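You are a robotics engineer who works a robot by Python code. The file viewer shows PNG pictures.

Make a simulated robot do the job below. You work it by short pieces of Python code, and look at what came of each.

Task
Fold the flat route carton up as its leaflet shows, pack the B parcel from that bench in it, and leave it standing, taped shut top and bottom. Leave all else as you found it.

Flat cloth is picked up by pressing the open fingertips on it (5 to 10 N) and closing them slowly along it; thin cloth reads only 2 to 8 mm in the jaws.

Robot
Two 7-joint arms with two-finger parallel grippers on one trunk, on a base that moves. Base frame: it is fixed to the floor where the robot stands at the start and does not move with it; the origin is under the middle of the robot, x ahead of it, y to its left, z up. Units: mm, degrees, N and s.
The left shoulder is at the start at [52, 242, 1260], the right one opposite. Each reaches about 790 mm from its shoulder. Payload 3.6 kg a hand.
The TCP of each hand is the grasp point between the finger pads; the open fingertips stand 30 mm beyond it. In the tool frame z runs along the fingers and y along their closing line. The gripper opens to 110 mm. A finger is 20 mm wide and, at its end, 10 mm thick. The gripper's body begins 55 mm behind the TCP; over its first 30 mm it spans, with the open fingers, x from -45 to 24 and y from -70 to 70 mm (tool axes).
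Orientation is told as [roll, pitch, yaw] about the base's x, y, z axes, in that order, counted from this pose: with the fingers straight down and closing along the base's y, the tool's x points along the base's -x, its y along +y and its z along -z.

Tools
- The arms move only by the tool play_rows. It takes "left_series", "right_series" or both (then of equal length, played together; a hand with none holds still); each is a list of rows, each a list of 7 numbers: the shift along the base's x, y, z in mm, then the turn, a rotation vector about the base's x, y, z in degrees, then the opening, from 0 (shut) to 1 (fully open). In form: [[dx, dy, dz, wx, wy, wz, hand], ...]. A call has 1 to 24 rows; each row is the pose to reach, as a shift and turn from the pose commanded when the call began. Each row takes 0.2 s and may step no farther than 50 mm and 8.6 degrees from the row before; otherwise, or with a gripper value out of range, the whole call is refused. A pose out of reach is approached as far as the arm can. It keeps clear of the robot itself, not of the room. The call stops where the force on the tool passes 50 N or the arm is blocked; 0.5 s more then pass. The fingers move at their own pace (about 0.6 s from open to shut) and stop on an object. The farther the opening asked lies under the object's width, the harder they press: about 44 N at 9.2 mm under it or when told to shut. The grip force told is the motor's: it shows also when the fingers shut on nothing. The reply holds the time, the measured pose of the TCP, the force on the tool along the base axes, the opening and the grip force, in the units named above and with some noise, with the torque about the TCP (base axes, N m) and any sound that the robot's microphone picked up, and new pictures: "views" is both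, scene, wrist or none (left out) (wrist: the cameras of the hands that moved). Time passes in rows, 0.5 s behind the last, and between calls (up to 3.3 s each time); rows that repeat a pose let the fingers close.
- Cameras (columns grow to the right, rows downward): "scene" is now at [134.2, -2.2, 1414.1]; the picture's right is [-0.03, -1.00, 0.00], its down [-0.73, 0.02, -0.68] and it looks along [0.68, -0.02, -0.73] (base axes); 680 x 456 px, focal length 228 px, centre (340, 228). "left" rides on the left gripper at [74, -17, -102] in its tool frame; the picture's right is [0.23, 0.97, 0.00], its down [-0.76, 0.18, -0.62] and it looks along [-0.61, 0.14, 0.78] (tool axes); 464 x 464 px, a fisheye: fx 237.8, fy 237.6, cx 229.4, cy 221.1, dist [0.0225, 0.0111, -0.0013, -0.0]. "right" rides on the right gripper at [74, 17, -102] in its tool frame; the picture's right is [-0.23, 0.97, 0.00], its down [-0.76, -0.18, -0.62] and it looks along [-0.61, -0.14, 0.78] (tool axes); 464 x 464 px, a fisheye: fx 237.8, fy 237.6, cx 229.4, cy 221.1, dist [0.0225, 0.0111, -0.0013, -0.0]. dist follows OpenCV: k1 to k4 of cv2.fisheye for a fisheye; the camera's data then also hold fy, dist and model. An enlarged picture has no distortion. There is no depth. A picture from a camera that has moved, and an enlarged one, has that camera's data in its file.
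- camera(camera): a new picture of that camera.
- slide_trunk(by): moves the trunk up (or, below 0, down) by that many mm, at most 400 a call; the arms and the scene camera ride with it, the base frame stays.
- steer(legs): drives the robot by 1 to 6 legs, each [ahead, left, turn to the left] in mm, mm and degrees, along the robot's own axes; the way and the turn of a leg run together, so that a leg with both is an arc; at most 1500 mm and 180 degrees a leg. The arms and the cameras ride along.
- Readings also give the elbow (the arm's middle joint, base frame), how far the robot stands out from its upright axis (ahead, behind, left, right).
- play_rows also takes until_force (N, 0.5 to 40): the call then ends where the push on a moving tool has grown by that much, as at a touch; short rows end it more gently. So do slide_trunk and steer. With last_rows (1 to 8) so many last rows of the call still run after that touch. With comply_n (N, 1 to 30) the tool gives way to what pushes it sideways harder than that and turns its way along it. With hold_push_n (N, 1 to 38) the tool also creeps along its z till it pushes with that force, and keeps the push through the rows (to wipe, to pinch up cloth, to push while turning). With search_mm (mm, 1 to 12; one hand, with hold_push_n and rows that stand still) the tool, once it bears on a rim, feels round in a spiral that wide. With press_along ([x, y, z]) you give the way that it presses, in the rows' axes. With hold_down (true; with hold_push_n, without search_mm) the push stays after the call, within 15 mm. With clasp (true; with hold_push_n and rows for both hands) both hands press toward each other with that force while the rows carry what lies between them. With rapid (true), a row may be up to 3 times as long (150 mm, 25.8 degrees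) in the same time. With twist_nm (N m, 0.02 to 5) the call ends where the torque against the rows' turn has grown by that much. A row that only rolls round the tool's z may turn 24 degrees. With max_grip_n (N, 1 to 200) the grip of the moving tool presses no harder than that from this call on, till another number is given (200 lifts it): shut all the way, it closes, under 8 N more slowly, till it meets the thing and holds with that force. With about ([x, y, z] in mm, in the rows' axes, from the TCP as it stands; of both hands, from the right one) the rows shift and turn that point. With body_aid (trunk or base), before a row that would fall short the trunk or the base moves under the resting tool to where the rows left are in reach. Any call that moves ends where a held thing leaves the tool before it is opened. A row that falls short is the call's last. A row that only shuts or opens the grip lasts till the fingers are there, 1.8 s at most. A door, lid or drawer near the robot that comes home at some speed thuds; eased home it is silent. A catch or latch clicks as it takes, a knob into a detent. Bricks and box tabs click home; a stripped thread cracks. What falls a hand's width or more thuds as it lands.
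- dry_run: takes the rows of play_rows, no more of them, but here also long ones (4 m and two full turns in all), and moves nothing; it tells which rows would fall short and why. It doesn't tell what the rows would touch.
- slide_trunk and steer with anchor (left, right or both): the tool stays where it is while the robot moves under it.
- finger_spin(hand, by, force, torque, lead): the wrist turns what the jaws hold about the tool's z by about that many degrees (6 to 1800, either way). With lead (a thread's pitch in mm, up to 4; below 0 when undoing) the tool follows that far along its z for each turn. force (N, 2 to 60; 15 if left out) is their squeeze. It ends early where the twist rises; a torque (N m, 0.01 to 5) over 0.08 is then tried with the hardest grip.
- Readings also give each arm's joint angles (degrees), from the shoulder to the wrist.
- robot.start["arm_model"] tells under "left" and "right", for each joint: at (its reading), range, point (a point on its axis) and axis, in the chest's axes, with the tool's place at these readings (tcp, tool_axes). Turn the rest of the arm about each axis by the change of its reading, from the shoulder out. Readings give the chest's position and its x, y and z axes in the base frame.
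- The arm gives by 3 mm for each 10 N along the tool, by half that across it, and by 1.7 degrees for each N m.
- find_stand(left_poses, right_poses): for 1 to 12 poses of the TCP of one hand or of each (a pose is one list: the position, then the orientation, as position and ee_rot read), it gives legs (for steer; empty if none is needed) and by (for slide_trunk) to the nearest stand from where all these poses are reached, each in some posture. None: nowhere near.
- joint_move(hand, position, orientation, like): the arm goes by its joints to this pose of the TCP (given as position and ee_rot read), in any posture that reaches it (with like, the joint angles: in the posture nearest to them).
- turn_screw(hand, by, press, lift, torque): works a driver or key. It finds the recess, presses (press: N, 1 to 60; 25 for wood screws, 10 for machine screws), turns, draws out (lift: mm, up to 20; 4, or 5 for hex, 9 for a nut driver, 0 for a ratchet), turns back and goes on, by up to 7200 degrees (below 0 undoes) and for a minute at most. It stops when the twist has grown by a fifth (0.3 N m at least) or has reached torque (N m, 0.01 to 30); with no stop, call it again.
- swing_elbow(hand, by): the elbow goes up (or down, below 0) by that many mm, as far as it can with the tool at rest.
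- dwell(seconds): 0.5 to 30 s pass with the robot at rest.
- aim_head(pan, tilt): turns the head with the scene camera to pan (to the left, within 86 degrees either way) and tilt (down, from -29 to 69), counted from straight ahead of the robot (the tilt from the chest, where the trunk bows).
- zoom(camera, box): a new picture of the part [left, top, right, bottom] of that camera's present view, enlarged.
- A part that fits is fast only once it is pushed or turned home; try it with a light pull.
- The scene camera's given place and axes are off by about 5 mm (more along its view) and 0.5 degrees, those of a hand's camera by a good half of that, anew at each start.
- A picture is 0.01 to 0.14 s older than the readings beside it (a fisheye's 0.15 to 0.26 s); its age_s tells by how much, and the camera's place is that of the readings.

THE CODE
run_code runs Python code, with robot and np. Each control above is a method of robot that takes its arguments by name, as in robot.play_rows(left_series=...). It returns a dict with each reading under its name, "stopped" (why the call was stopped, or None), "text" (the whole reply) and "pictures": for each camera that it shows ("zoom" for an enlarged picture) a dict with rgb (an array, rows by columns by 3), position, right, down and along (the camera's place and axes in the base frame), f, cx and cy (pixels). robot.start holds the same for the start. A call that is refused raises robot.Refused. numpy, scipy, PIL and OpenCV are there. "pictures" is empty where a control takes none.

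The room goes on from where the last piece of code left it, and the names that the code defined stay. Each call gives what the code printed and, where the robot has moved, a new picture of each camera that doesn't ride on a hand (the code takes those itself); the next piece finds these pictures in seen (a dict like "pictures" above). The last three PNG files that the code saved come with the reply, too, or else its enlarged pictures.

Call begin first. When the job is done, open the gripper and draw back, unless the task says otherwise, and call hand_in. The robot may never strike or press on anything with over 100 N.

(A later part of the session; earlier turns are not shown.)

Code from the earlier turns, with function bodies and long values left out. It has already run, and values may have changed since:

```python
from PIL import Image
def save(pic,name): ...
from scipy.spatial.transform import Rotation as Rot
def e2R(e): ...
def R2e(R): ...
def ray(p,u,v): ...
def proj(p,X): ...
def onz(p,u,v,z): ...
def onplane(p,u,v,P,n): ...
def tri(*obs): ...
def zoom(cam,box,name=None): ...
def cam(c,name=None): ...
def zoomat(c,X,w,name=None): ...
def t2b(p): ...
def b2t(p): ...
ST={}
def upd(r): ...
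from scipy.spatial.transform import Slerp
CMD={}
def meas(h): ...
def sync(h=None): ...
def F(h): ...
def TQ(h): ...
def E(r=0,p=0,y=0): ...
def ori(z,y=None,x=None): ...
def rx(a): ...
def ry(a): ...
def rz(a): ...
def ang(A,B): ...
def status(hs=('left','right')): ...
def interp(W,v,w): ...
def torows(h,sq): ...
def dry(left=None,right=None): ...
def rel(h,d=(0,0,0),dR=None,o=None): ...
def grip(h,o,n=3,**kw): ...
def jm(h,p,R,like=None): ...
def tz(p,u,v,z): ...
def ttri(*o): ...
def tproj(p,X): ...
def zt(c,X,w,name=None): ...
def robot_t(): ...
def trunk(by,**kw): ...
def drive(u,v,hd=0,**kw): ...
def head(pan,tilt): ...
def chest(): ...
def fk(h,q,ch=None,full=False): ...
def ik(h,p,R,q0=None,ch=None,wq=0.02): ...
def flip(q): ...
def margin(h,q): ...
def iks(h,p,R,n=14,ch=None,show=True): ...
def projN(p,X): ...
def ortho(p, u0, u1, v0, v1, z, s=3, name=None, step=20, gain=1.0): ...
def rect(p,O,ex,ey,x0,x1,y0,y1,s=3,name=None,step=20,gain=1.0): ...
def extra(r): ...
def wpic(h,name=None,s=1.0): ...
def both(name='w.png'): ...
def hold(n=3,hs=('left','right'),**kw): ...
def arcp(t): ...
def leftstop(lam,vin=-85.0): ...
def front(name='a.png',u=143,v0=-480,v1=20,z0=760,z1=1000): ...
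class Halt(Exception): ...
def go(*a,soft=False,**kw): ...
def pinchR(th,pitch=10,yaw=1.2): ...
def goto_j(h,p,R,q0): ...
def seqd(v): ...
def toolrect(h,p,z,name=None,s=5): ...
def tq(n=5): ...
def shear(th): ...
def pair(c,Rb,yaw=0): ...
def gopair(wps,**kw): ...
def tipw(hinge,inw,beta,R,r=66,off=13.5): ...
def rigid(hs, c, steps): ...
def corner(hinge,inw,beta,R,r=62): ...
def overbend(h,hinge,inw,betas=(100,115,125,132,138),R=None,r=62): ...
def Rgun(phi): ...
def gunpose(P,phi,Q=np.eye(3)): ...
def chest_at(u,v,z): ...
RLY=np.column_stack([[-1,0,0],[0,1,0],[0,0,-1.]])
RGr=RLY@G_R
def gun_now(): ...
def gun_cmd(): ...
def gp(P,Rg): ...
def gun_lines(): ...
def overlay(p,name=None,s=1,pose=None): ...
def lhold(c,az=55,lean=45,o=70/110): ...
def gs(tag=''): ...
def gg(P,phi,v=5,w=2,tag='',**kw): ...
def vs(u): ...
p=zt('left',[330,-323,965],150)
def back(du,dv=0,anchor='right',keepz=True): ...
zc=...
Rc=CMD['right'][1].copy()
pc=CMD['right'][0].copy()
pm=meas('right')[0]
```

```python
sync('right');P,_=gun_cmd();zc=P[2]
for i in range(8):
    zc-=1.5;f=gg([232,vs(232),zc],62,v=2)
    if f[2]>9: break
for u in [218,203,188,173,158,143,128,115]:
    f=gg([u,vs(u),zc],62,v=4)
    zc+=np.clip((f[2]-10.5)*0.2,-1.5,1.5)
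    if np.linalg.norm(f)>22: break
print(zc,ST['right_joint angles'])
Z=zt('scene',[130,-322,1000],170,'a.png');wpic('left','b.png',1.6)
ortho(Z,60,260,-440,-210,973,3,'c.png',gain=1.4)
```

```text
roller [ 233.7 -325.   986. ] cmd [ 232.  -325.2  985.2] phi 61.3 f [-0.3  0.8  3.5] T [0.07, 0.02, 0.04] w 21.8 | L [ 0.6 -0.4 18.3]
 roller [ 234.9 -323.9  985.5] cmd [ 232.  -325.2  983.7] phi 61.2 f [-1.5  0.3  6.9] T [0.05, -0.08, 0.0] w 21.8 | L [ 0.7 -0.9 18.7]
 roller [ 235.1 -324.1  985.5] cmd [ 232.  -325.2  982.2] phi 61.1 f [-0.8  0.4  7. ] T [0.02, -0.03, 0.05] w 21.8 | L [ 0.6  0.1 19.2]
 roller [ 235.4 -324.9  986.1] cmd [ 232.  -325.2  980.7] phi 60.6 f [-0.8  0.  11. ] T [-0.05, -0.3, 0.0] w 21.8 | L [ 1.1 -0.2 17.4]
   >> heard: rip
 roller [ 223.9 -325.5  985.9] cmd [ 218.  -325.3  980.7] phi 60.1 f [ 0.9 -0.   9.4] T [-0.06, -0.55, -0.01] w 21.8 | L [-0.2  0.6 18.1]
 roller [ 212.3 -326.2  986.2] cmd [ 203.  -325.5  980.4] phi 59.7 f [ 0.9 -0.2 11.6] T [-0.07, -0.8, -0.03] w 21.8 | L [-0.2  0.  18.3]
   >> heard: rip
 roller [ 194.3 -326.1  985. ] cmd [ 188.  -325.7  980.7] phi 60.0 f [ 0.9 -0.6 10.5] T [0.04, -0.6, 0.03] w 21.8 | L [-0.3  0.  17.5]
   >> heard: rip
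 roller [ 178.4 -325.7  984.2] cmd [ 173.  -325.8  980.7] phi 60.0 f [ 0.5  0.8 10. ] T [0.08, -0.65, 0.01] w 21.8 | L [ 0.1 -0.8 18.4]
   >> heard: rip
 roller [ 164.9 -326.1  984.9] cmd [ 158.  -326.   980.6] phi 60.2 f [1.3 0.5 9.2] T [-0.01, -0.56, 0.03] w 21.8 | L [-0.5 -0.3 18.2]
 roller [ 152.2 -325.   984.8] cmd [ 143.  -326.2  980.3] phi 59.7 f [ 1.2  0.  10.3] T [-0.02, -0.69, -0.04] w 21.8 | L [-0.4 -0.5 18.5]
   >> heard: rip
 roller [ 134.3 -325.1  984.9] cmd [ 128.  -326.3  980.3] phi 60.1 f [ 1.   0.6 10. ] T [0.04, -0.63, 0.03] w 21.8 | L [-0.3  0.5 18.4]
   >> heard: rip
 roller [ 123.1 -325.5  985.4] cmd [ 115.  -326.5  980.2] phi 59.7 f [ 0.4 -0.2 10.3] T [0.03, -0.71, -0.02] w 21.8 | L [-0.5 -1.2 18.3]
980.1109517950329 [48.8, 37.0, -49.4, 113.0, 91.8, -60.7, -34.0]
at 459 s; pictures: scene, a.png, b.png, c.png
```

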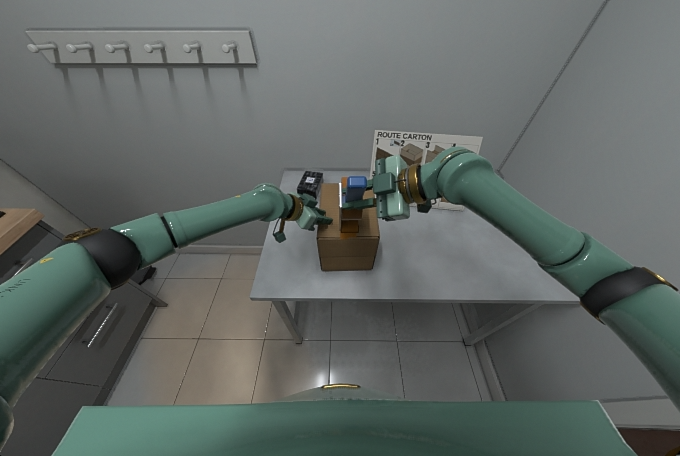

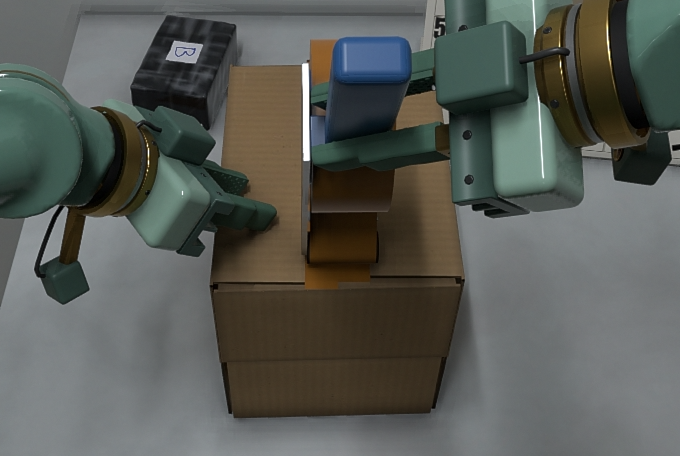

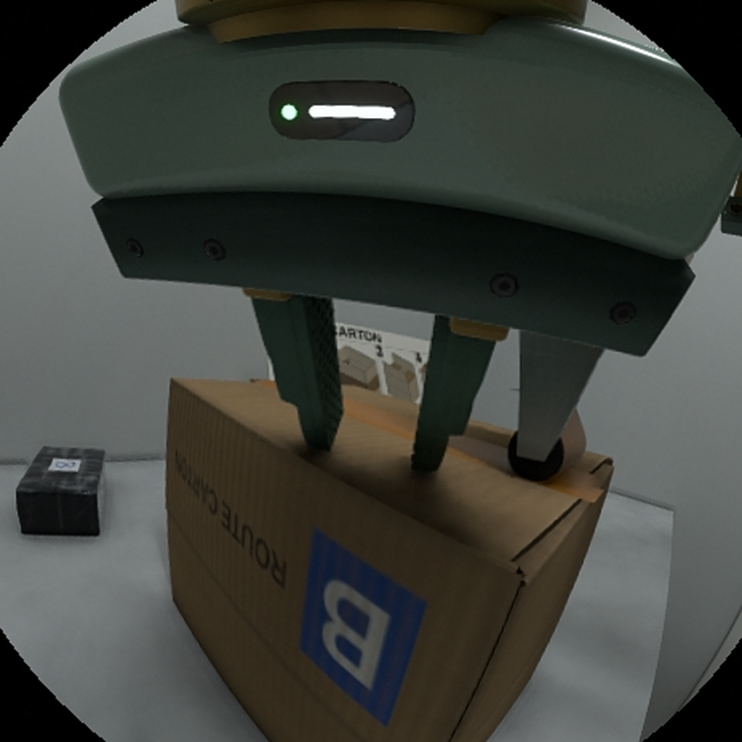

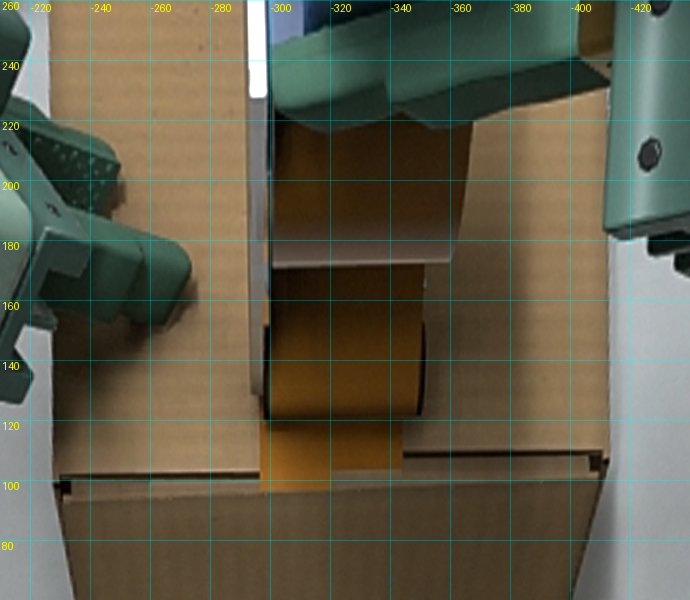

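```python
OFF=gun_cmd()[0]-gun_now()[0];print(OFF)
def servo(P,n,phi,ft,its=1,kf=0.35,v=3,tag=''):
    global OFF
    P=np.array(P,float);n=np.array(n,float);n/=np.linalg.norm(n)
    for i in range(its):
        f=gg(P+OFF,phi,v=v,w=2,tag=tag)
        e=P-gun_now()[0];et=e-n*(e@n)
        OFF=OFF+0.6*et+n*np.clip(kf*(f@n-ft),-2.5,2.5)
        if np.linalg.norm(f)>20: raise Halt('force')
    return f
vv=-323.5
servo([112,vv,985],[0,0,1],58,8)
servo([104,vv,985],[0,0,1],55,8)
for psi,ph in [(20,52),(40,48),(60,43),(75,39),(90,36)]:
    s=np.radians(psi);servo([103-15*np.sin(s),vv,970+15*np.cos(s)],[-np.sin(s),0,np.cos(s)],ph,6.5,tag=psi)
servo([88,vv,963],[-1,0,0],35,5.5,its=2,kf=0.5)
print(ST['right_joint angles'])
Z=zt('scene',[100,-322,960],170,'a.png');wpic('left','b.png',1.6)
```

```text
[-8.1 -1.  -5.3]
 roller [ 111.5 -325.2  985.2] cmd [ 103.9 -324.5  979.7] phi 56.0 f [ 1.  -0.8 11.5] T [-0.09, -0.91, -0.05] w 21.8 | L [ 0.4 -0.8 19.1]
 roller [  99.3 -322.8  983.8] cmd [  96.2 -323.5  980.9] phi 53.5 f [-0.2  0.   8.8] T [0.01, -0.49, -0.06] w 21.8 | L [ 0.3  1.  18.4]
20 roller [  90.7 -324.5  977.8] cmd [  92.9 -323.9  980.3] phi 52.5 f [-0.8  0.7 -1.2] T [-0.01, 0.34, 0.02] w 21.8 | L [-0.4 -0.6 19.4]
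40 roller [  90.4 -323.3  977.3] cmd [  94.3 -323.3  977.2] phi 48.5 f [-4.4 -1.7  6.2] T [-0.03, 0.57, 0.0] w 21.8 | L [ 0.1  0.8 17.7]
   >> heard: rip
60 roller [  86.  -323.3  972.9] cmd [  93.  -323.4  975.4] phi 44.1 f [-3.4 -0.4 -0.7] T [-0.02, 0.93, 0.08] w 21.8 | L [ 0.2  0.5 18. ]
75 roller [  85.8 -323.   966.3] cmd [  94.5 -323.5  974.2] phi 40.8 f [-6.3 -0.1  0.5] T [-0.07, 1.05, 0.09] w 21.8 | L [-0.2 -0.5 19.2]
90 roller [  87.9 -323.6  968. ] cmd [  95.4 -323.9  975. ] phi 37.7 f [-6.4 -0.2 -0.6] T [-0.05, 1.28, 0.12] w 21.9 | L [ 0.4 -0.6 18. ]
 roller [  86.9 -323.7  961.3] cmd [  95.4 -323.8  969.2] phi 36.8 f [-5.6 -0.7  0.8] T [-0.01, 1.13, 0.11] w 21.9 | L [ 1.  -0.3 18.3]
 roller [  86.8 -323.9  961.1] cmd [  95.3 -323.7  970.2] phi 36.9 f [-6.3 -0.7  1.3] T [-0.03, 1.13, 0.13] w 21.9 | L [-0.3  0.5 16.7]
[19.8, 42.7, -49.4, 133.0, 47.8, -41.3, -42.5]
at 471 s; pictures: scene, a.png, b.png
```

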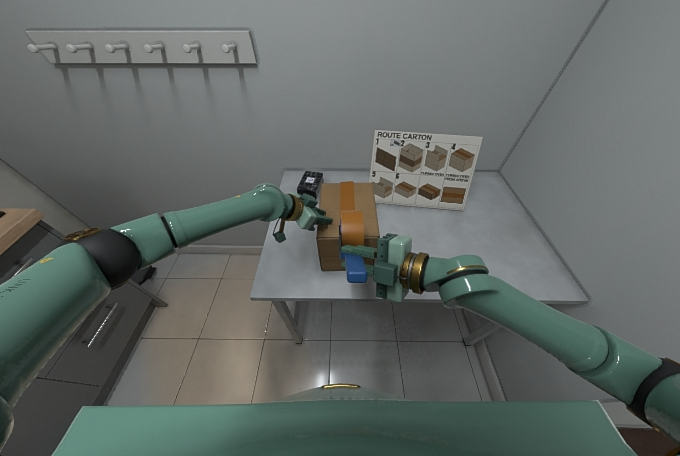

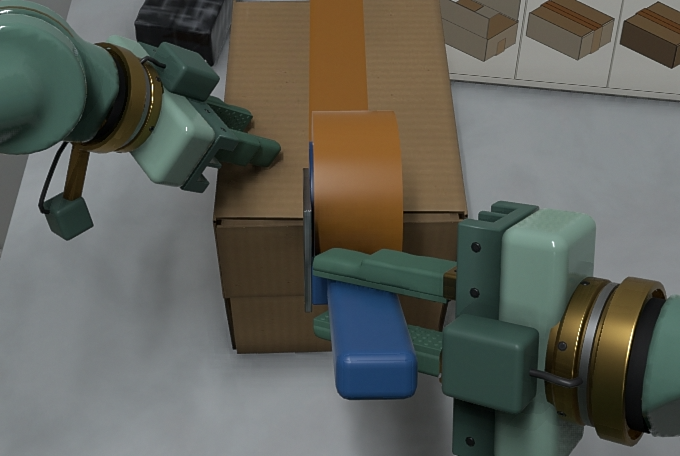

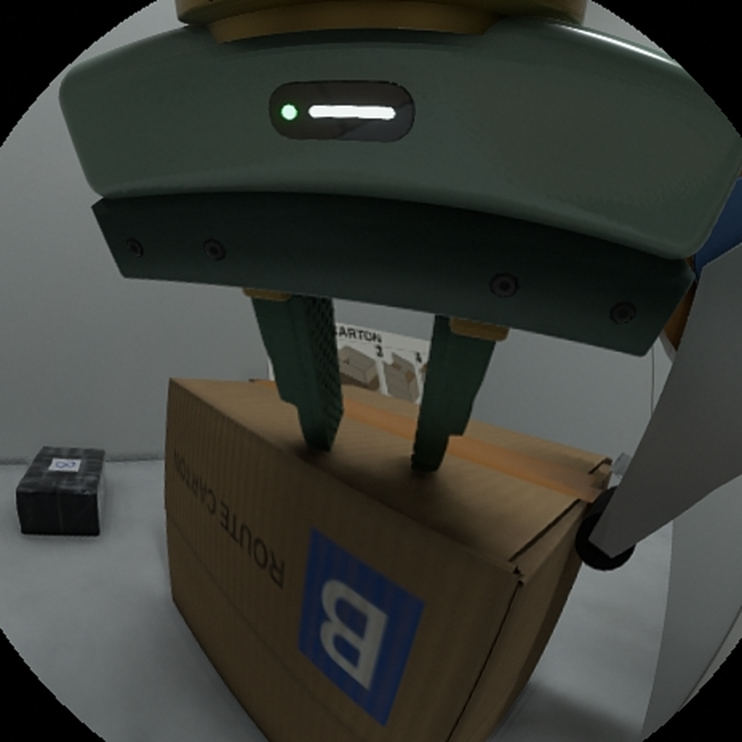

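```python
for z in [955,947,939,931,923,915]:
    servo([87,vv,z],[-1,0,0],35,5.5,kf=0.5)
print(ST['right_joint angles'])
Z=zt('scene',[100,-322,930],170,'a.png');wpic('left','b.png',1.6)
p=zt('left',[92,-322,935],130);Image.fromarray(p['rgb'][::-1,::-1]).resize((800,800),Image.LANCZOS).save('c.png')
```

```text
roller [  86.4 -323.5  957.5] cmd [  93.9 -323.4  963.3] phi 36.4 f [-5.5 -0.8  0.5] T [-0.05, 1.0, 0.09] w 21.9 | L [ 0.4 -0.5 17.6]
   >> heard: rip
 roller [  85.2 -324.5  946. ] cmd [  93.9 -323.4  953.8] phi 36.6 f [-6.1 -0.4  1.3] T [-0.07, 1.09, 0.05] w 21.9 | L [-0.8 -0.7 18.3]
 roller [  86.8 -323.9  939. ] cmd [  93.6 -322.8  946.4] phi 36.6 f [-4.4 -0.   0.3] T [-0.01, 1.03, 0.15] w 21.9 | L [-0.1 -0.6 18.8]
   >> heard: rip
 roller [  87.5 -322.   930.2] cmd [  94.1 -322.6  938.4] phi 36.7 f [-5.3 -0.4  0.5] T [0.01, 1.1, 0.13] w 21.9 | L [ 0.3  0.7 18.3]
 roller [  87.2 -322.7  922.7] cmd [  94.2 -323.5  930.9] phi 36.7 f [-6.1  0.4  1.4] T [-0.06, 1.13, 0.14] w 21.9 | L [ 0.5 -0.1 18. ]
 roller [  87.3 -324.1  914.2] cmd [  93.9 -324.   923.1] phi 36.6 f [-5.6 -0.3  0.5] T [0.03, 1.05, 0.2] w 21.9 | L [-0.7 -0.8 17.7]
[16.0, 41.9, -51.5, 126.6, 45.0, -32.8, -50.5]
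at 476 s; pictures: scene, a.png, b.png, c.png
```

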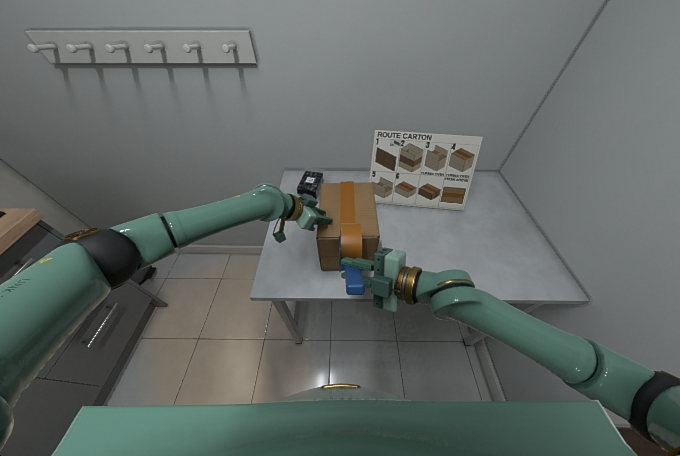

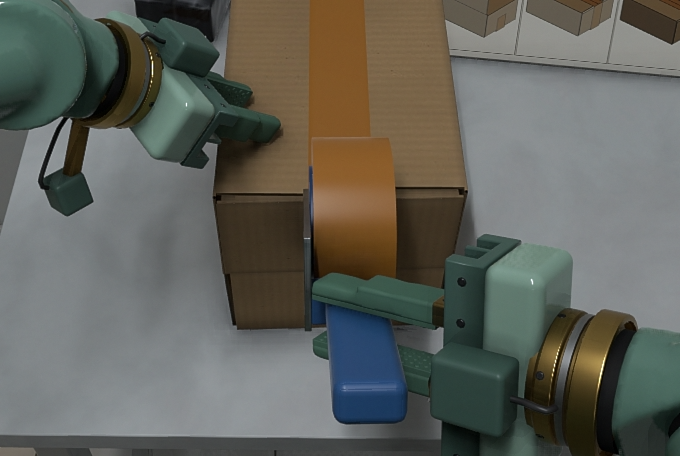

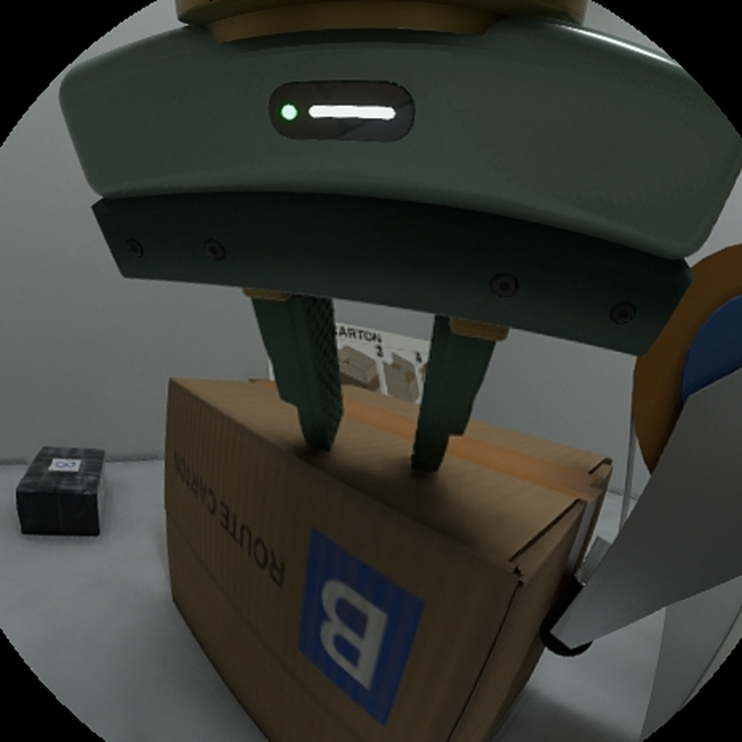

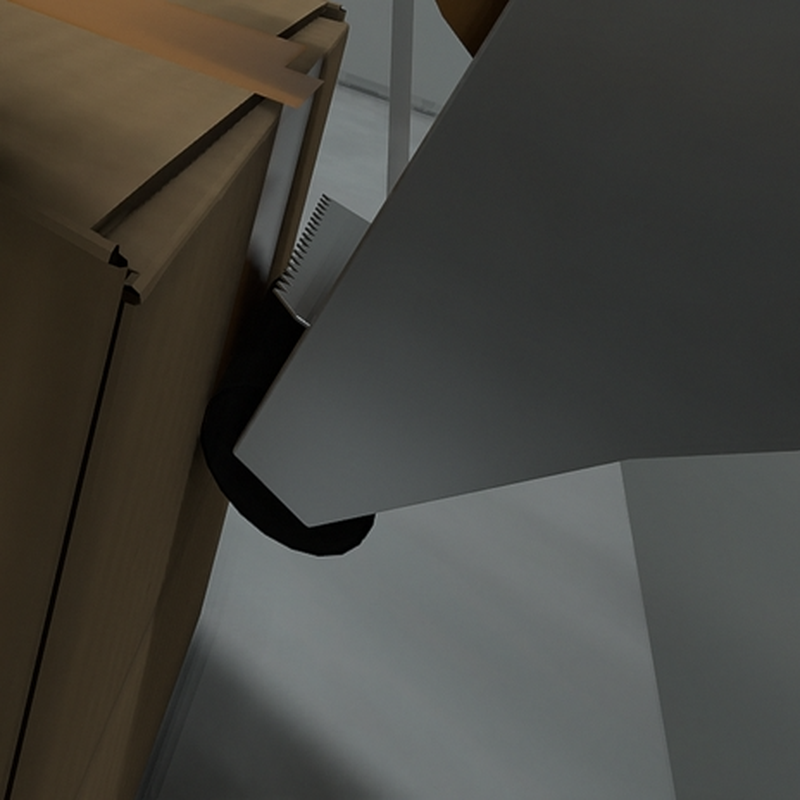

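```python
_ex=extra
HEARD=[]
def extra(r):
    for l in r['text'].split('\n'):
        if 'heard' in l: HEARD.append(l)
    _ex(r)
for ph in [40,45,49,52,55,58]:
    n0=len(HEARD)
    servo([87,vv,913],[-1,0,0],ph,5.5,kf=0.5)
    if any('rip' not in h for h in HEARD[n0:]): break
p=zt('left',[92,-322,935],130);Image.fromarray(p['rgb'][::-1,::-1]).resize((800,800),Image.LANCZOS).save('c.png')
```

```text
roller [  86.3 -324.1  915.2] cmd [  93.9 -323.6  921.6] phi 41.6 f [-5.2 -0.6  0. ] T [-0.12, 1.21, 0.02] w 21.9 | L [-1.   1.2 18.9]
 roller [  87.2 -324.8  914.3] cmd [  94.  -323.3  920.3] phi 46.3 f [-4.8  0.   0.8] T [-0.01, 1.08, 0.08] w 21.9 | L [ 0.8 -0.3 18.2]
   >> heard: snap
 roller [  87.2 -322.7  913.6] cmd [  94.3 -322.5  919.5] phi 50.4 f [-6.  -0.6  1.4] T [-0.14, 1.05, 0.04] w 21.9 | L [ 0.5 -0.4 16.8]
at 481 s; pictures: scene, c.png
```

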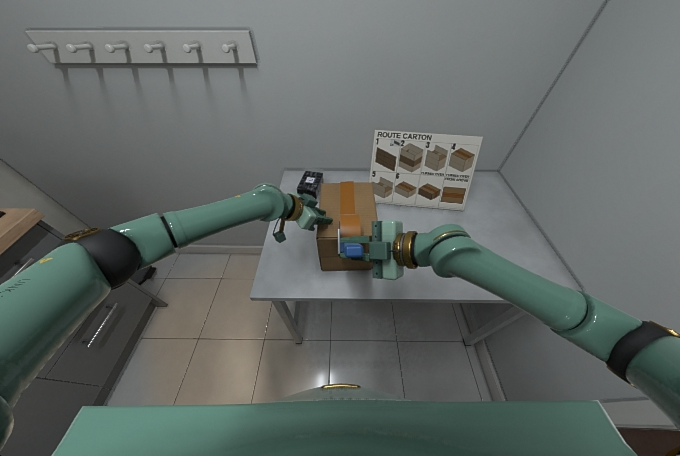

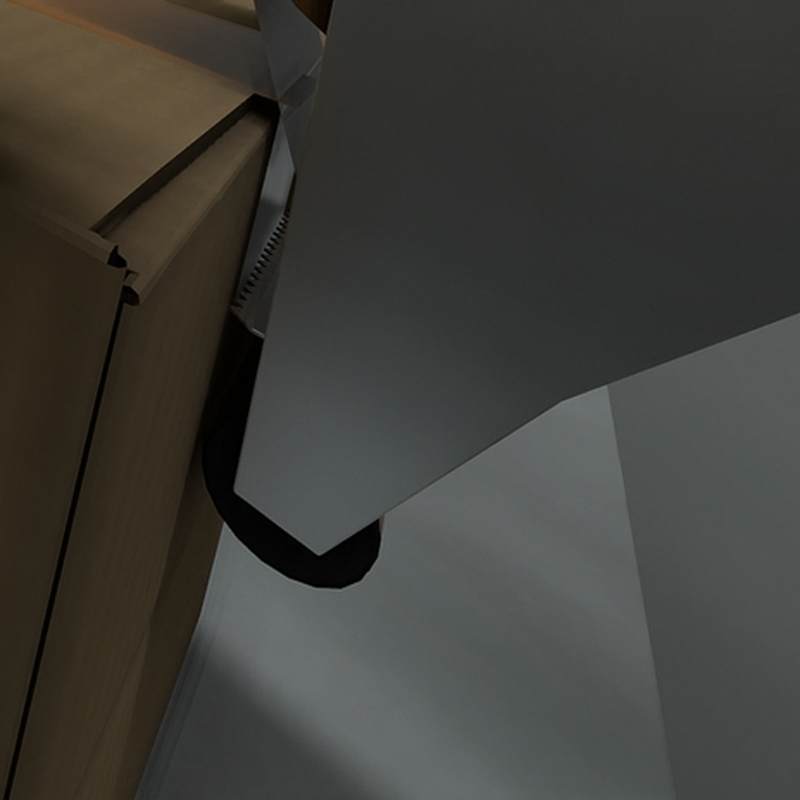

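```python
P,_=gun_cmd()
gg(P+[-14,0,-4],49,v=5)
gg(P+[-35,0,-4],49,v=8)
p=zt('left',[80,-322,935],150);Image.fromarray(p['rgb'][::-1,::-1]).resize((800,800),Image.LANCZOS).save('c.png')
```

```text
roller [  80.9 -320.   911.5] cmd [  80.3 -322.5  915.5] phi 48.9 f [ 0.1 -0.1  0.8] T [-0.01, 0.28, -0.01] w 21.9 | L [ 0.1  0.4 19.1]
 roller [  61.  -322.1  913.9] cmd [  59.3 -322.5  915.5] phi 48.9 f [ 0.2 -0.2  0.5] T [-0.04, 0.34, 0.03] w 21.8 | L [-0.4  0.2 18.8]
at 483 s; pictures: scene, c.png
```

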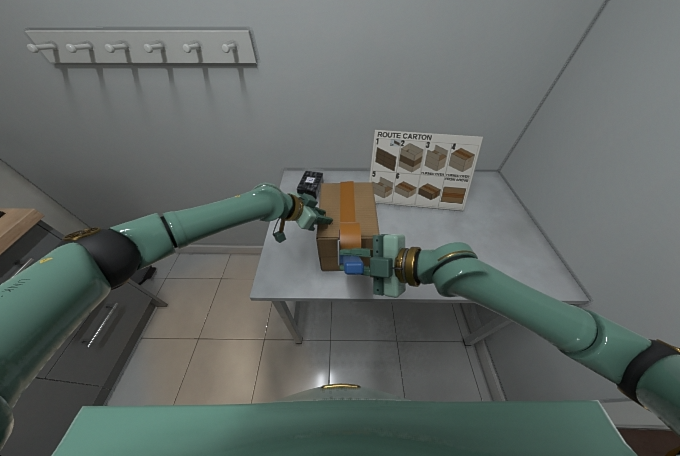

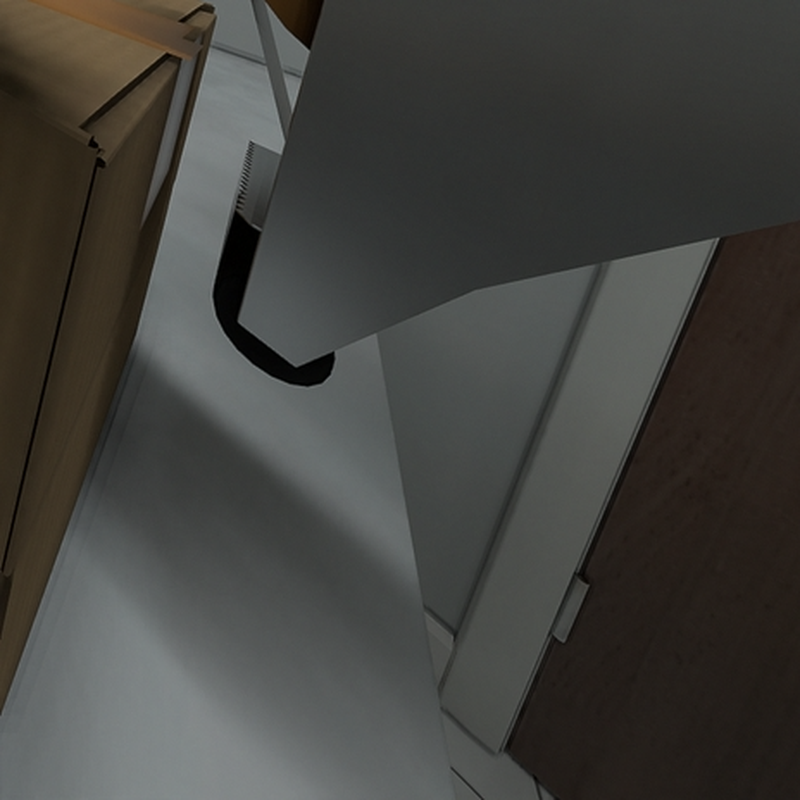

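```python
go(right=[gp([55,-420,930],Rgun(55)),gp([120,-600,940],Rgun(70))],v=25)
go(left=rel('left',[0,0,14]),v=3)
go(left=rel('left',[-20,60,60]),v=20)
hold(2)
Z=zt('scene',[200,-322,930],150,'a.png')
rect(Z,[100,0,0],[0,-1,0],[0,0,1],210,440,770,1000,3,'b.png',step=10,gain=1.6)
```

```text
R p [  79.2 -605.1 1144.1] e [-33.1 -50.1 116.7] F [ 0.3  0.5 -4.2] T [-0.02, 0.21, 0.0] w 21.8 gf 43.6 err [-0.1 -0.1 -1.4] 0.5
L p [ 158.8 -242.3 1005.2] e [  0.  -44.9 -54.9] F [ 0.7  0.  -0.3] T [0.01, 0.02, 0.02] w 29.3 gf 0.0 err [ 1.9  0.1 -0.1] 0.1
L p [ 138.4 -180.8 1065. ] e [  0.  -44.9 -54.9] F [-0.5 -0.  -0.7] T [-0.01, 0.02, -0.01] w 29.3 gf 0.2 err [ 1.5  1.6 -0.3] 0.1
L p [ 138.5 -181.1 1064.6] e [  0.  -44.9 -54.9] F [-0.1  0.5  0.2] T [0.0, 0.02, 0.01] w 29.3 gf 0.2 err [ 1.7  1.3 -0.7] 0.1
R p [  80.  -605.  1144.8] e [-33.1 -50.1 116.5] F [-0.8 -0.3 -4.5] T [-0.01, 0.17, 0.01] w 21.8 gf 43.7 err [ 0.7 -0.  -0.7] 0.5
at 490 s; pictures: scene, a.png, b.png
```

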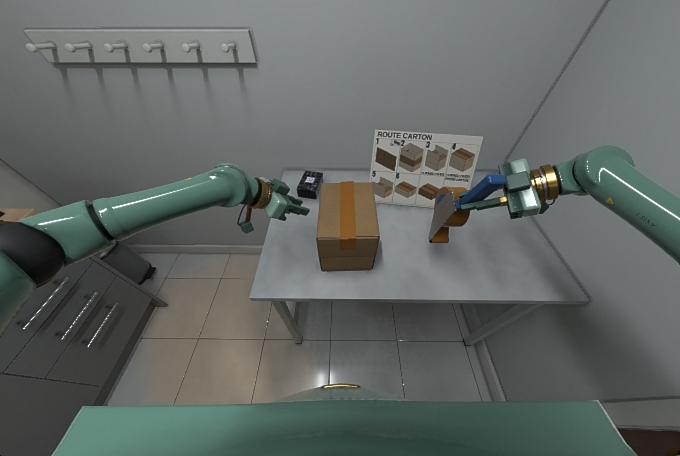

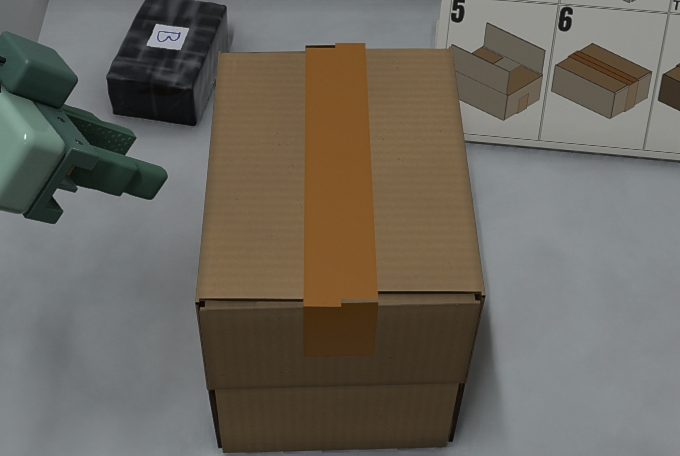

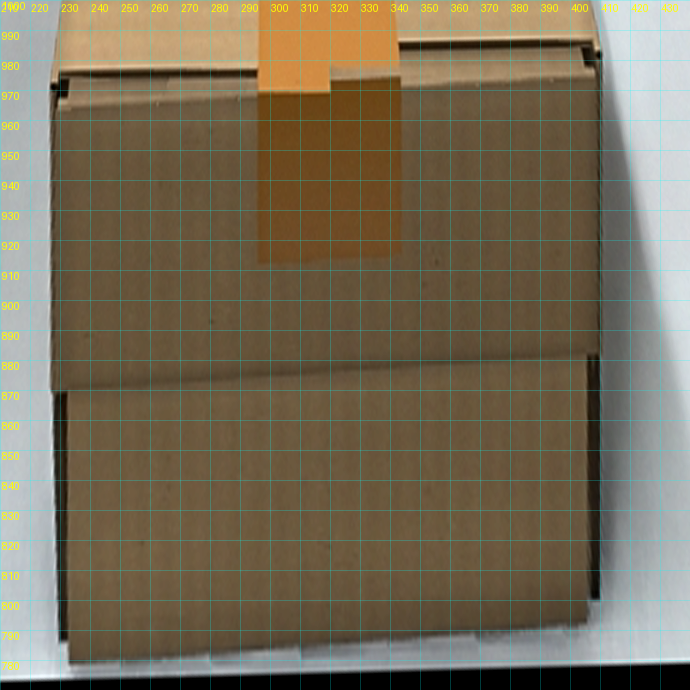

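```python
go(left=([100,-60,1100],E(0,0,-60),0.3))
drive(-300,-400)
status();print(gun_now()[0])
go(right=gp([250,-660,905],Rgun(75)),v=25)
sl=Slerp([0,1],Rot.from_matrix([RLY,Rgun(75)]))
wps=[gp(np.array([350,-815,845])*(1-s)+np.array([250,-660,905])*s+[0,0,40*np.sin(np.pi*s)],sl(s).as_matrix()) for s in np.linspace(1,0,9)[1:]]
wps.append(gp([350,-815,825],RLY))
go(right=wps,v=35)
go(right=rel('right',[0,0,-25]),v=4,until_force=4)
print(b2t(ST['right_elbow']),ST['stands out'])
zt('scene',[250,-790,810],150,'a.png')
```

```text
L p [ 102.2  -58.8 1099.9] e [ -0.2  -0.1 -60. ] F [0.1 0.5 0.6] T [-0.03, -0.02, 0.0] w 32.7 gf 0.1 err [ 2.2  1.2 -0.1] 0.2
robot (array([-296.9, -392.3]), np.float64(0.8000000000000016)) None
L p [ 215.6 -149.4 1100.1] e [ -0.2  -0.1 -60. ] F [ 0.4  0.8 -0.3] T [0.01, -0.01, -0.03] w 32.7 gf 0.1 err [0. 0. 0.] 0.0
R p [ 192.1 -694.6 1143.5] e [-33.1 -50.1 116.5] F [ 0.1 -0.  -4.3] T [-0.01, 0.21, 0.03] w 21.8 gf 43.4 err [0. 0. 0.] 0.0
[ 234.6 -689.7  938.4]
R p [ 228.8 -667.4 1112.7] e [-25.3 -52.2 110.7] F [-0.4 -0.5 -5.3] T [-0.04, 0.16, 0.0] w 21.8 gf 44.1 err [ 1.5 -2.4 -0.5] 0.3
R p [ 146.9 -781.5  832. ] e [   0.3   34.6 -179.9] F [ 0.1  0.9 -3.9] T [-0.04, 0.4, 0.02] w 21.8 gf 43.8 err [3.9 1.5 2. ] 0.5
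STOP stopped in row 7 (right hand): the force on the tool changed by as much as was asked; the commanded pose now l
R p [ 145.  -782.1  814.8] e [  0.1  35.  179.9] F [ 0.9  1.6 -0.9] T [-0.13, 0.3, 0.01] w 21.8 gf 43.9 err [0. 0. 0.] 0.0
[-173.4 -858.7 1150.6] [577.0, 318.0, 487.0, 542.0]
at 502 s; pictures: scene, a.png
```

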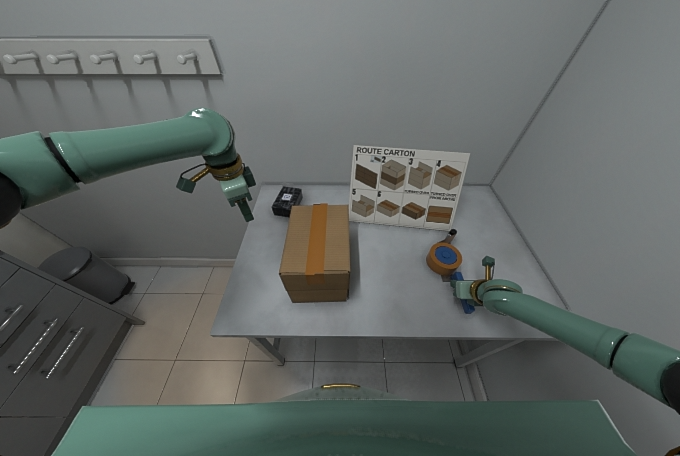

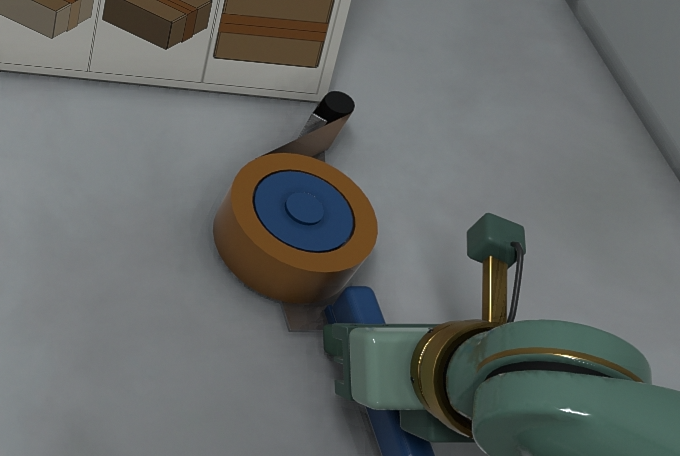

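```python
GRASP=meas('right')
grip('right',0.45,4)
go(right=[rel('right',-50*CMD['right'][1][:,2]),([130,-700,1020],ry(-10)@E(0,0,150))],v=20)
drive(-250,-319)
ch=chest_at(-250,-319,1270)
for h,sg,q0 in (('left',-1,[55,45,-65,80,140,-90,0]),('right',1,[55,45,-65,80,140,-90,0])):
    print(h,ST[h+'_joint angles'])
    for a in (0,90,180,270):
        R=ry(a)@ori([0,sg,0],x=[0,0,1])
        for z in (922,1010):
            q,e=ik(h,np.array([227,-319-sg*123,z]),R,q0,ch,wq=0.03);print(a,z,q,round(e,1))
```

```text
R p [ 144.3 -781.9  814.2] e [ -0.1  34.9 180. ] F [ 0.2 -0.1 -0.4] T [-0.02, 0.02, -0.01] w 49.6 gf 0.1 err [-0.7  0.2 -0.6] 0.3
R p [ 126.3 -700.  1016.6] e [ -5.    8.8 150.1] F [-0.2 -0.1 -1. ] T [-0.0, 0.04, -0.07] w 49.6 gf 0.0 err [-3.7  0.  -3.4] 0.5
robot (array([-245.7, -315.1]), np.float64(0.9000000000000012)) None
left [90.7, 39.2, -98.7, 83.8, 119.0, -96.0, 12.8]
0 922 [ 34.5  26.2 -39.2  57.7 161.  -90.6  98.9] 0.1
0 1010 [ 36.6  36.1 -42.   77.9 161.  -78.  106.4] 0.1
90 922 [  28.5   14.4  -11.7   57.7  142.3 -106.8 -156.5] 0.1
90 1010 [  26.2   14.8   -6.1   77.9  139.2 -105.8 -138.4] 0.1
180 922 [ 32.1  23.1 -30.9  57.7 155.  -94.7 -76.7] 0.0
180 1010 [ 31.   29.2 -27.9  77.9 151.3 -86.4 -63.9] 0.0
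270 922 [ 34.5  26.2 -39.2  57.7 161.  -90.6   8.9] 0.0
270 1010 [ 36.6  36.1 -42.   77.9 161.  -78.   16.4] 0.0
right [40.9, 58.2, -53.3, 111.0, 87.3, -99.8, -74.2]
0 922 [ 34.5  26.2 -39.2  57.6 161.  -90.6  98.9] 0.1
0 1010 [ 36.6  36.1 -42.   77.9 161.  -78.  106.4] 0.1
90 922 [  28.5   14.4  -11.7   57.6  142.3 -106.8 -156.5] 0.1
90 1010 [  26.2   14.8   -6.1   77.9  139.2 -105.8 -138.4] 0.1
180 922 [ 32.1  23.1 -30.9  57.6 155.  -94.7 -76.7] 0.0
180 1010 [ 31.   29.2 -27.9  77.9 151.3 -86.4 -63.9] 0.0
270 922 [ 34.5  26.2 -39.2  57.6 161.  -90.6   8.9] 0.0
270 1010 [ 36.6  36.1 -42.   77.9 161.  -78.1  16.5] 0.0
at 509 s; pictures: scene
```

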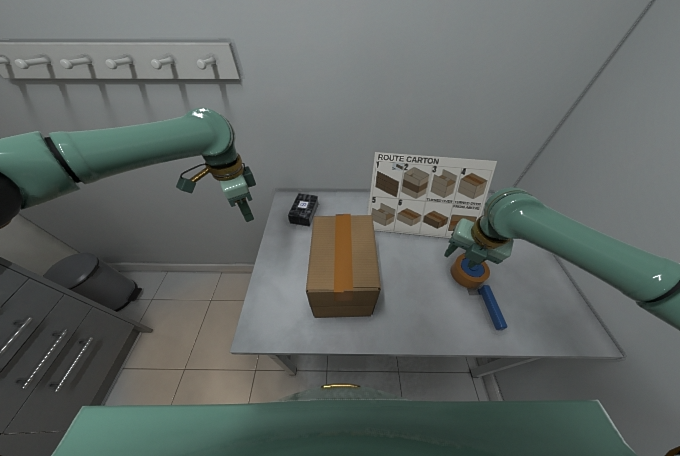

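```python
trunk(-70)
go(left=[([250,-160,1080],E(0,0,-120),0.9),([330,-220,1060],ry(-10)@E(0,0,-180),1.0),([385,-260,1035],ry(-10)@E(0,0,-180),1.0)],v=30)
hold(2,('left',));print(ST['left_joint angles'])
wpic('left','a.png');p=zt('left',[354,-319,930],170,'b.png')
rect(p,[354,0,0],[0,1,0],[0,0,1],-430,-210,800,1000,3,'c.png',step=10,gain=1.8)
```

```text
chest [-224.5 -318.3 1282.9] [-396.0, 367.0]
L p [ 383.6 -262.  1031.9] e [ -0.1  10.  180. ] F [-1.4 -0.  -0.7] T [-0.01, -0.01, 0.05] w 109.0 gf 0.1 err [-1.4 -2.  -3.1] 0.1
L p [ 382.9 -261.8 1032.1] e [ -0.1  10.1 180. ] F [-0.7  0.1  0.3] T [0.02, -0.01, 0.03] w 109.0 gf 0.0 err [-2.1 -1.8 -2.9] 0.1
[81.7, -3.3, -69.2, 35.3, 90.3, -100.4, -113.6]
at 516 s; pictures: scene, a.png, b.png, c.png
```

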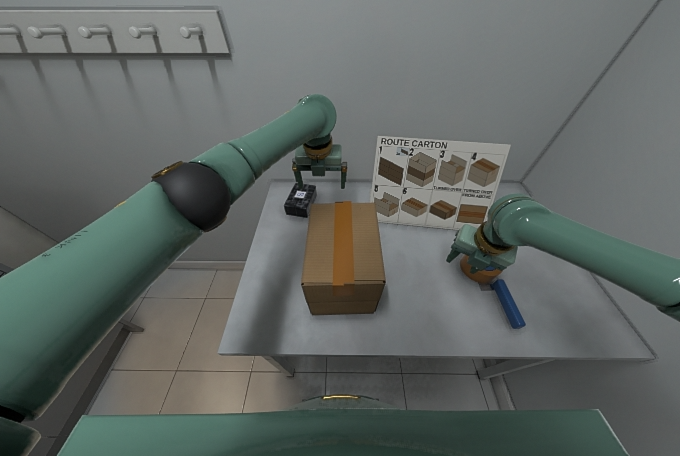

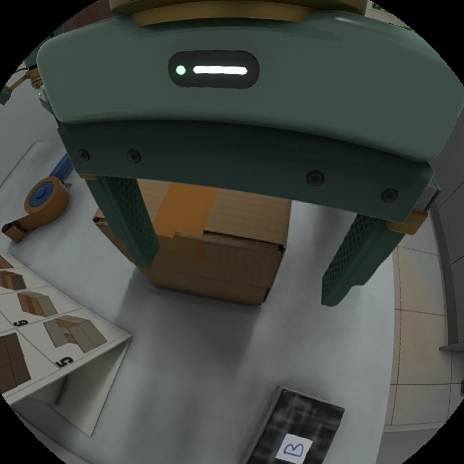

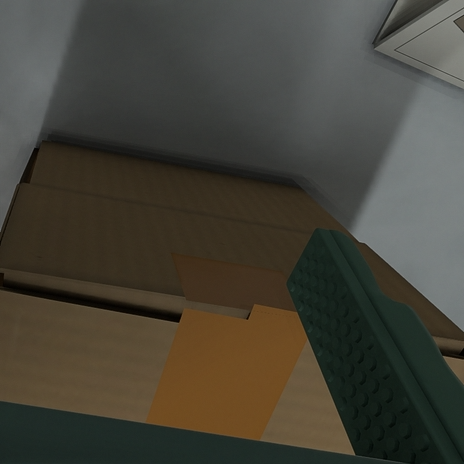

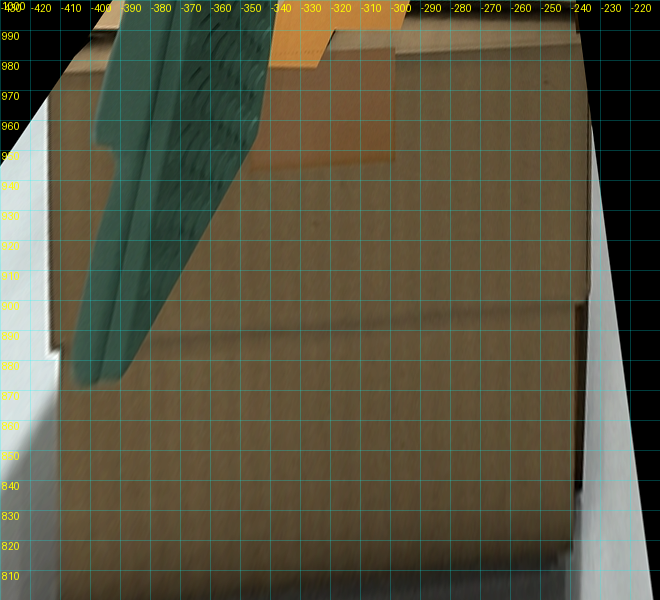

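```python
go(left=[([300,-200,1080],E(0,0,-150),0.6),([150,-80,1100],E(0,0,-60),30/110)])
drive(-297,-392)
def pregrasp():
    go(right=[([120,-760,950],ry(-15)@E(0,0,170),0.45),(GRASP[0]-70*RGr[:,2],RGr,0.45),(GRASP[0]-40*RGr[:,2],RGr,0.42)],v=30)
    hold(2,('right',))
    p=zt('right',[170,-782,815],240);ortho(p,90,300,-850,-700,824,4,'b.png',step=10,gain=1.5)
    print(b2t(ST['right_elbow']),ST['stands out'],robot_t())
pregrasp()
```

```text
L p [ 150.8  -79.1 1097. ] e [ -0.1  -0.2 -59.8] F [ 0.2 -0.   1. ] T [0.0, 0.01, -0.02] w 30.2 gf 0.1 err [ 0.8  0.9 -3. ] 0.3
robot (array([-304.8, -398.5]), np.float64(0.7000000000000002)) None
R p [ 122.  -782.1  845.6] e [   0.    35.  -179.8] F [0.6 0.5 0.2] T [0.02, -0.0, 0.01] w 45.7 gf 0.0 err [-0.1  0.  -2. ] 0.2
R p [ 122.  -782.   845.8] e [   0.1   35.1 -179.9] F [0.3 0.3 0.6] T [0.01, 0.04, 0.02] w 45.7 gf 0.0 err [-0.   0.1 -1.8] 0.1
[-192.3 -916.4 1155.3] [464.0, 317.0, 542.0, 595.0] (array([-304.8, -398.4]), np.float64(0.7000000000000002))
at 524 s; pictures: scene, b.png
```

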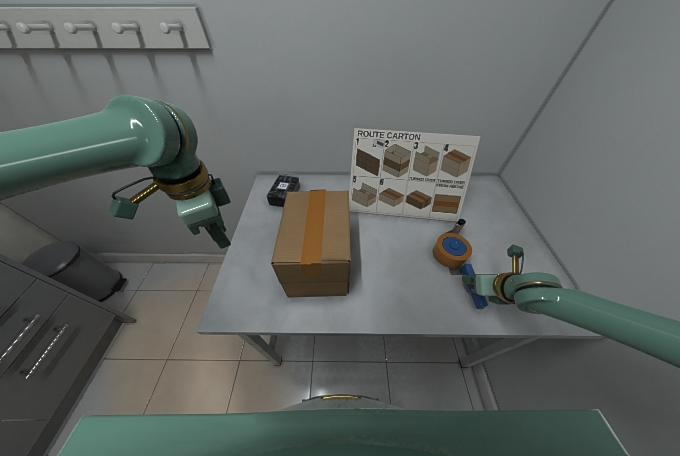

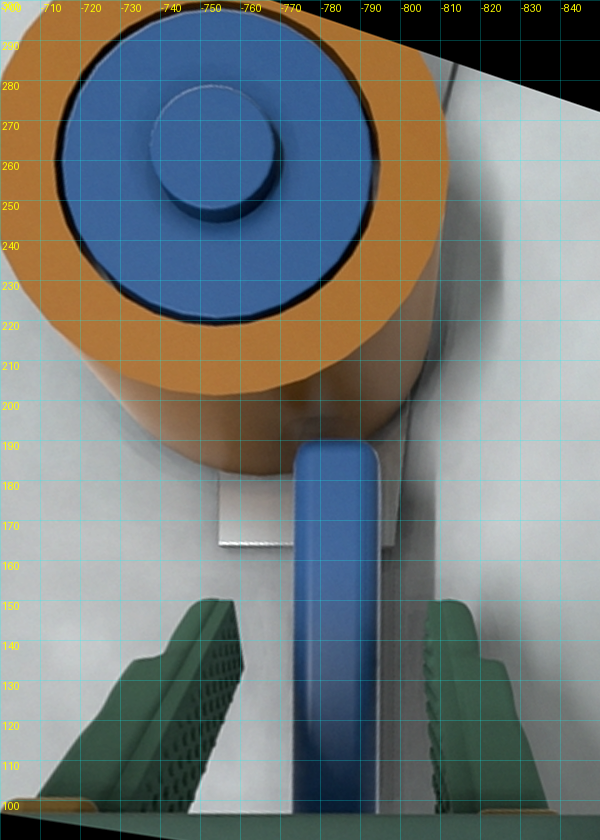

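```python
def pickup(p):
    go(right=(p,RGr),v=6,until_force=5)
    P0,Rg0=gun_cmd()
    sl=Slerp([0,1],Rot.from_matrix([Rg0,Rgun(75)]))
    P1=P0+[-15,5,45]
    wps=[gp(P1,Rg0)]+[gp(P1*(1-s)+np.array([220,-640,920])*s+[0,0,40*np.sin(np.pi*s)],sl(s).as_matrix()) for s in np.linspace(0,1,9)[1:]]
    grip('right',0.0,4)
    go(right=wps,v=35,w=7)
    hold(2,('right',))
    overlay(cam('right'),'b.png',2)
pickup([144.5,-784,814])
go(right=gp([190,-640,960],Rgun(75)),quiet=True)
trunk(1350-b2t(ST['chest position'])[2])
drive(-205,-325)
status();print(gun_now()[0])
Z=zt('scene',[225,-322,950],240)
ortho(Z,60,400,-440,-210,973,2.5,'a.png',gain=1.4)
```

```text
R p [ 143.7 -784.1  814.7] e [   0.1   35.1 -179.9] F [-0.1  0.9 -0.9] T [0.01, 0.04, -0.02] w 45.7 gf 0.1 err [-0.8 -0.1  0.7] 0.1
R p [ 143.2 -784.2  816.1] e [  0.   35.1 180. ] F [0.2 0.4 0.9] T [-0.11, -0.37, -0.07] w 21.9 gf 43.9 err [-1.3 -0.2  2.1] 0.1
R p [ 196.2 -645.1 1129.6] e [-24.5 -52.2 109.8] F [-0.7 -0.1 -4.8] T [-0.03, 0.22, -0.03] w 21.9 gf 44.4 err [-1.2 -0.1  1.4] 0.4
R p [ 196.2 -645.2 1129.4] e [-24.5 -52.2 109.9] F [ 0.3 -0.  -4. ] T [-0.04, 0.16, 0.01] w 21.9 gf 44.0 err [-1.2 -0.2  1.2] 0.3
chest [-286.7 -394.6 1348.8] [-464.0, 299.0]
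robot (array([-200.1, -322.9]), np.float64(0.9000000000000012)) None
L p [ 196.9  -81.1 1164.9] e [  0.   -0.1 -59.9] F [ 0.7 -0.1 -0.8] T [0.02, 0.01, 0.0] w 30.2 gf 0.0 err [0. 0. 0.] 0.0
R p [ 266.8 -569.1 1235. ] e [-25.1 -52.4 110.5] F [ 0.2 -0.5 -4.6] T [-0.04, 0.2, 0.02] w 21.9 gf 43.8 err [0. 0. 0.] 0.0
[ 289.5 -563.6 1026.8]
at 537 s; pictures: scene, b.png, a.png
```

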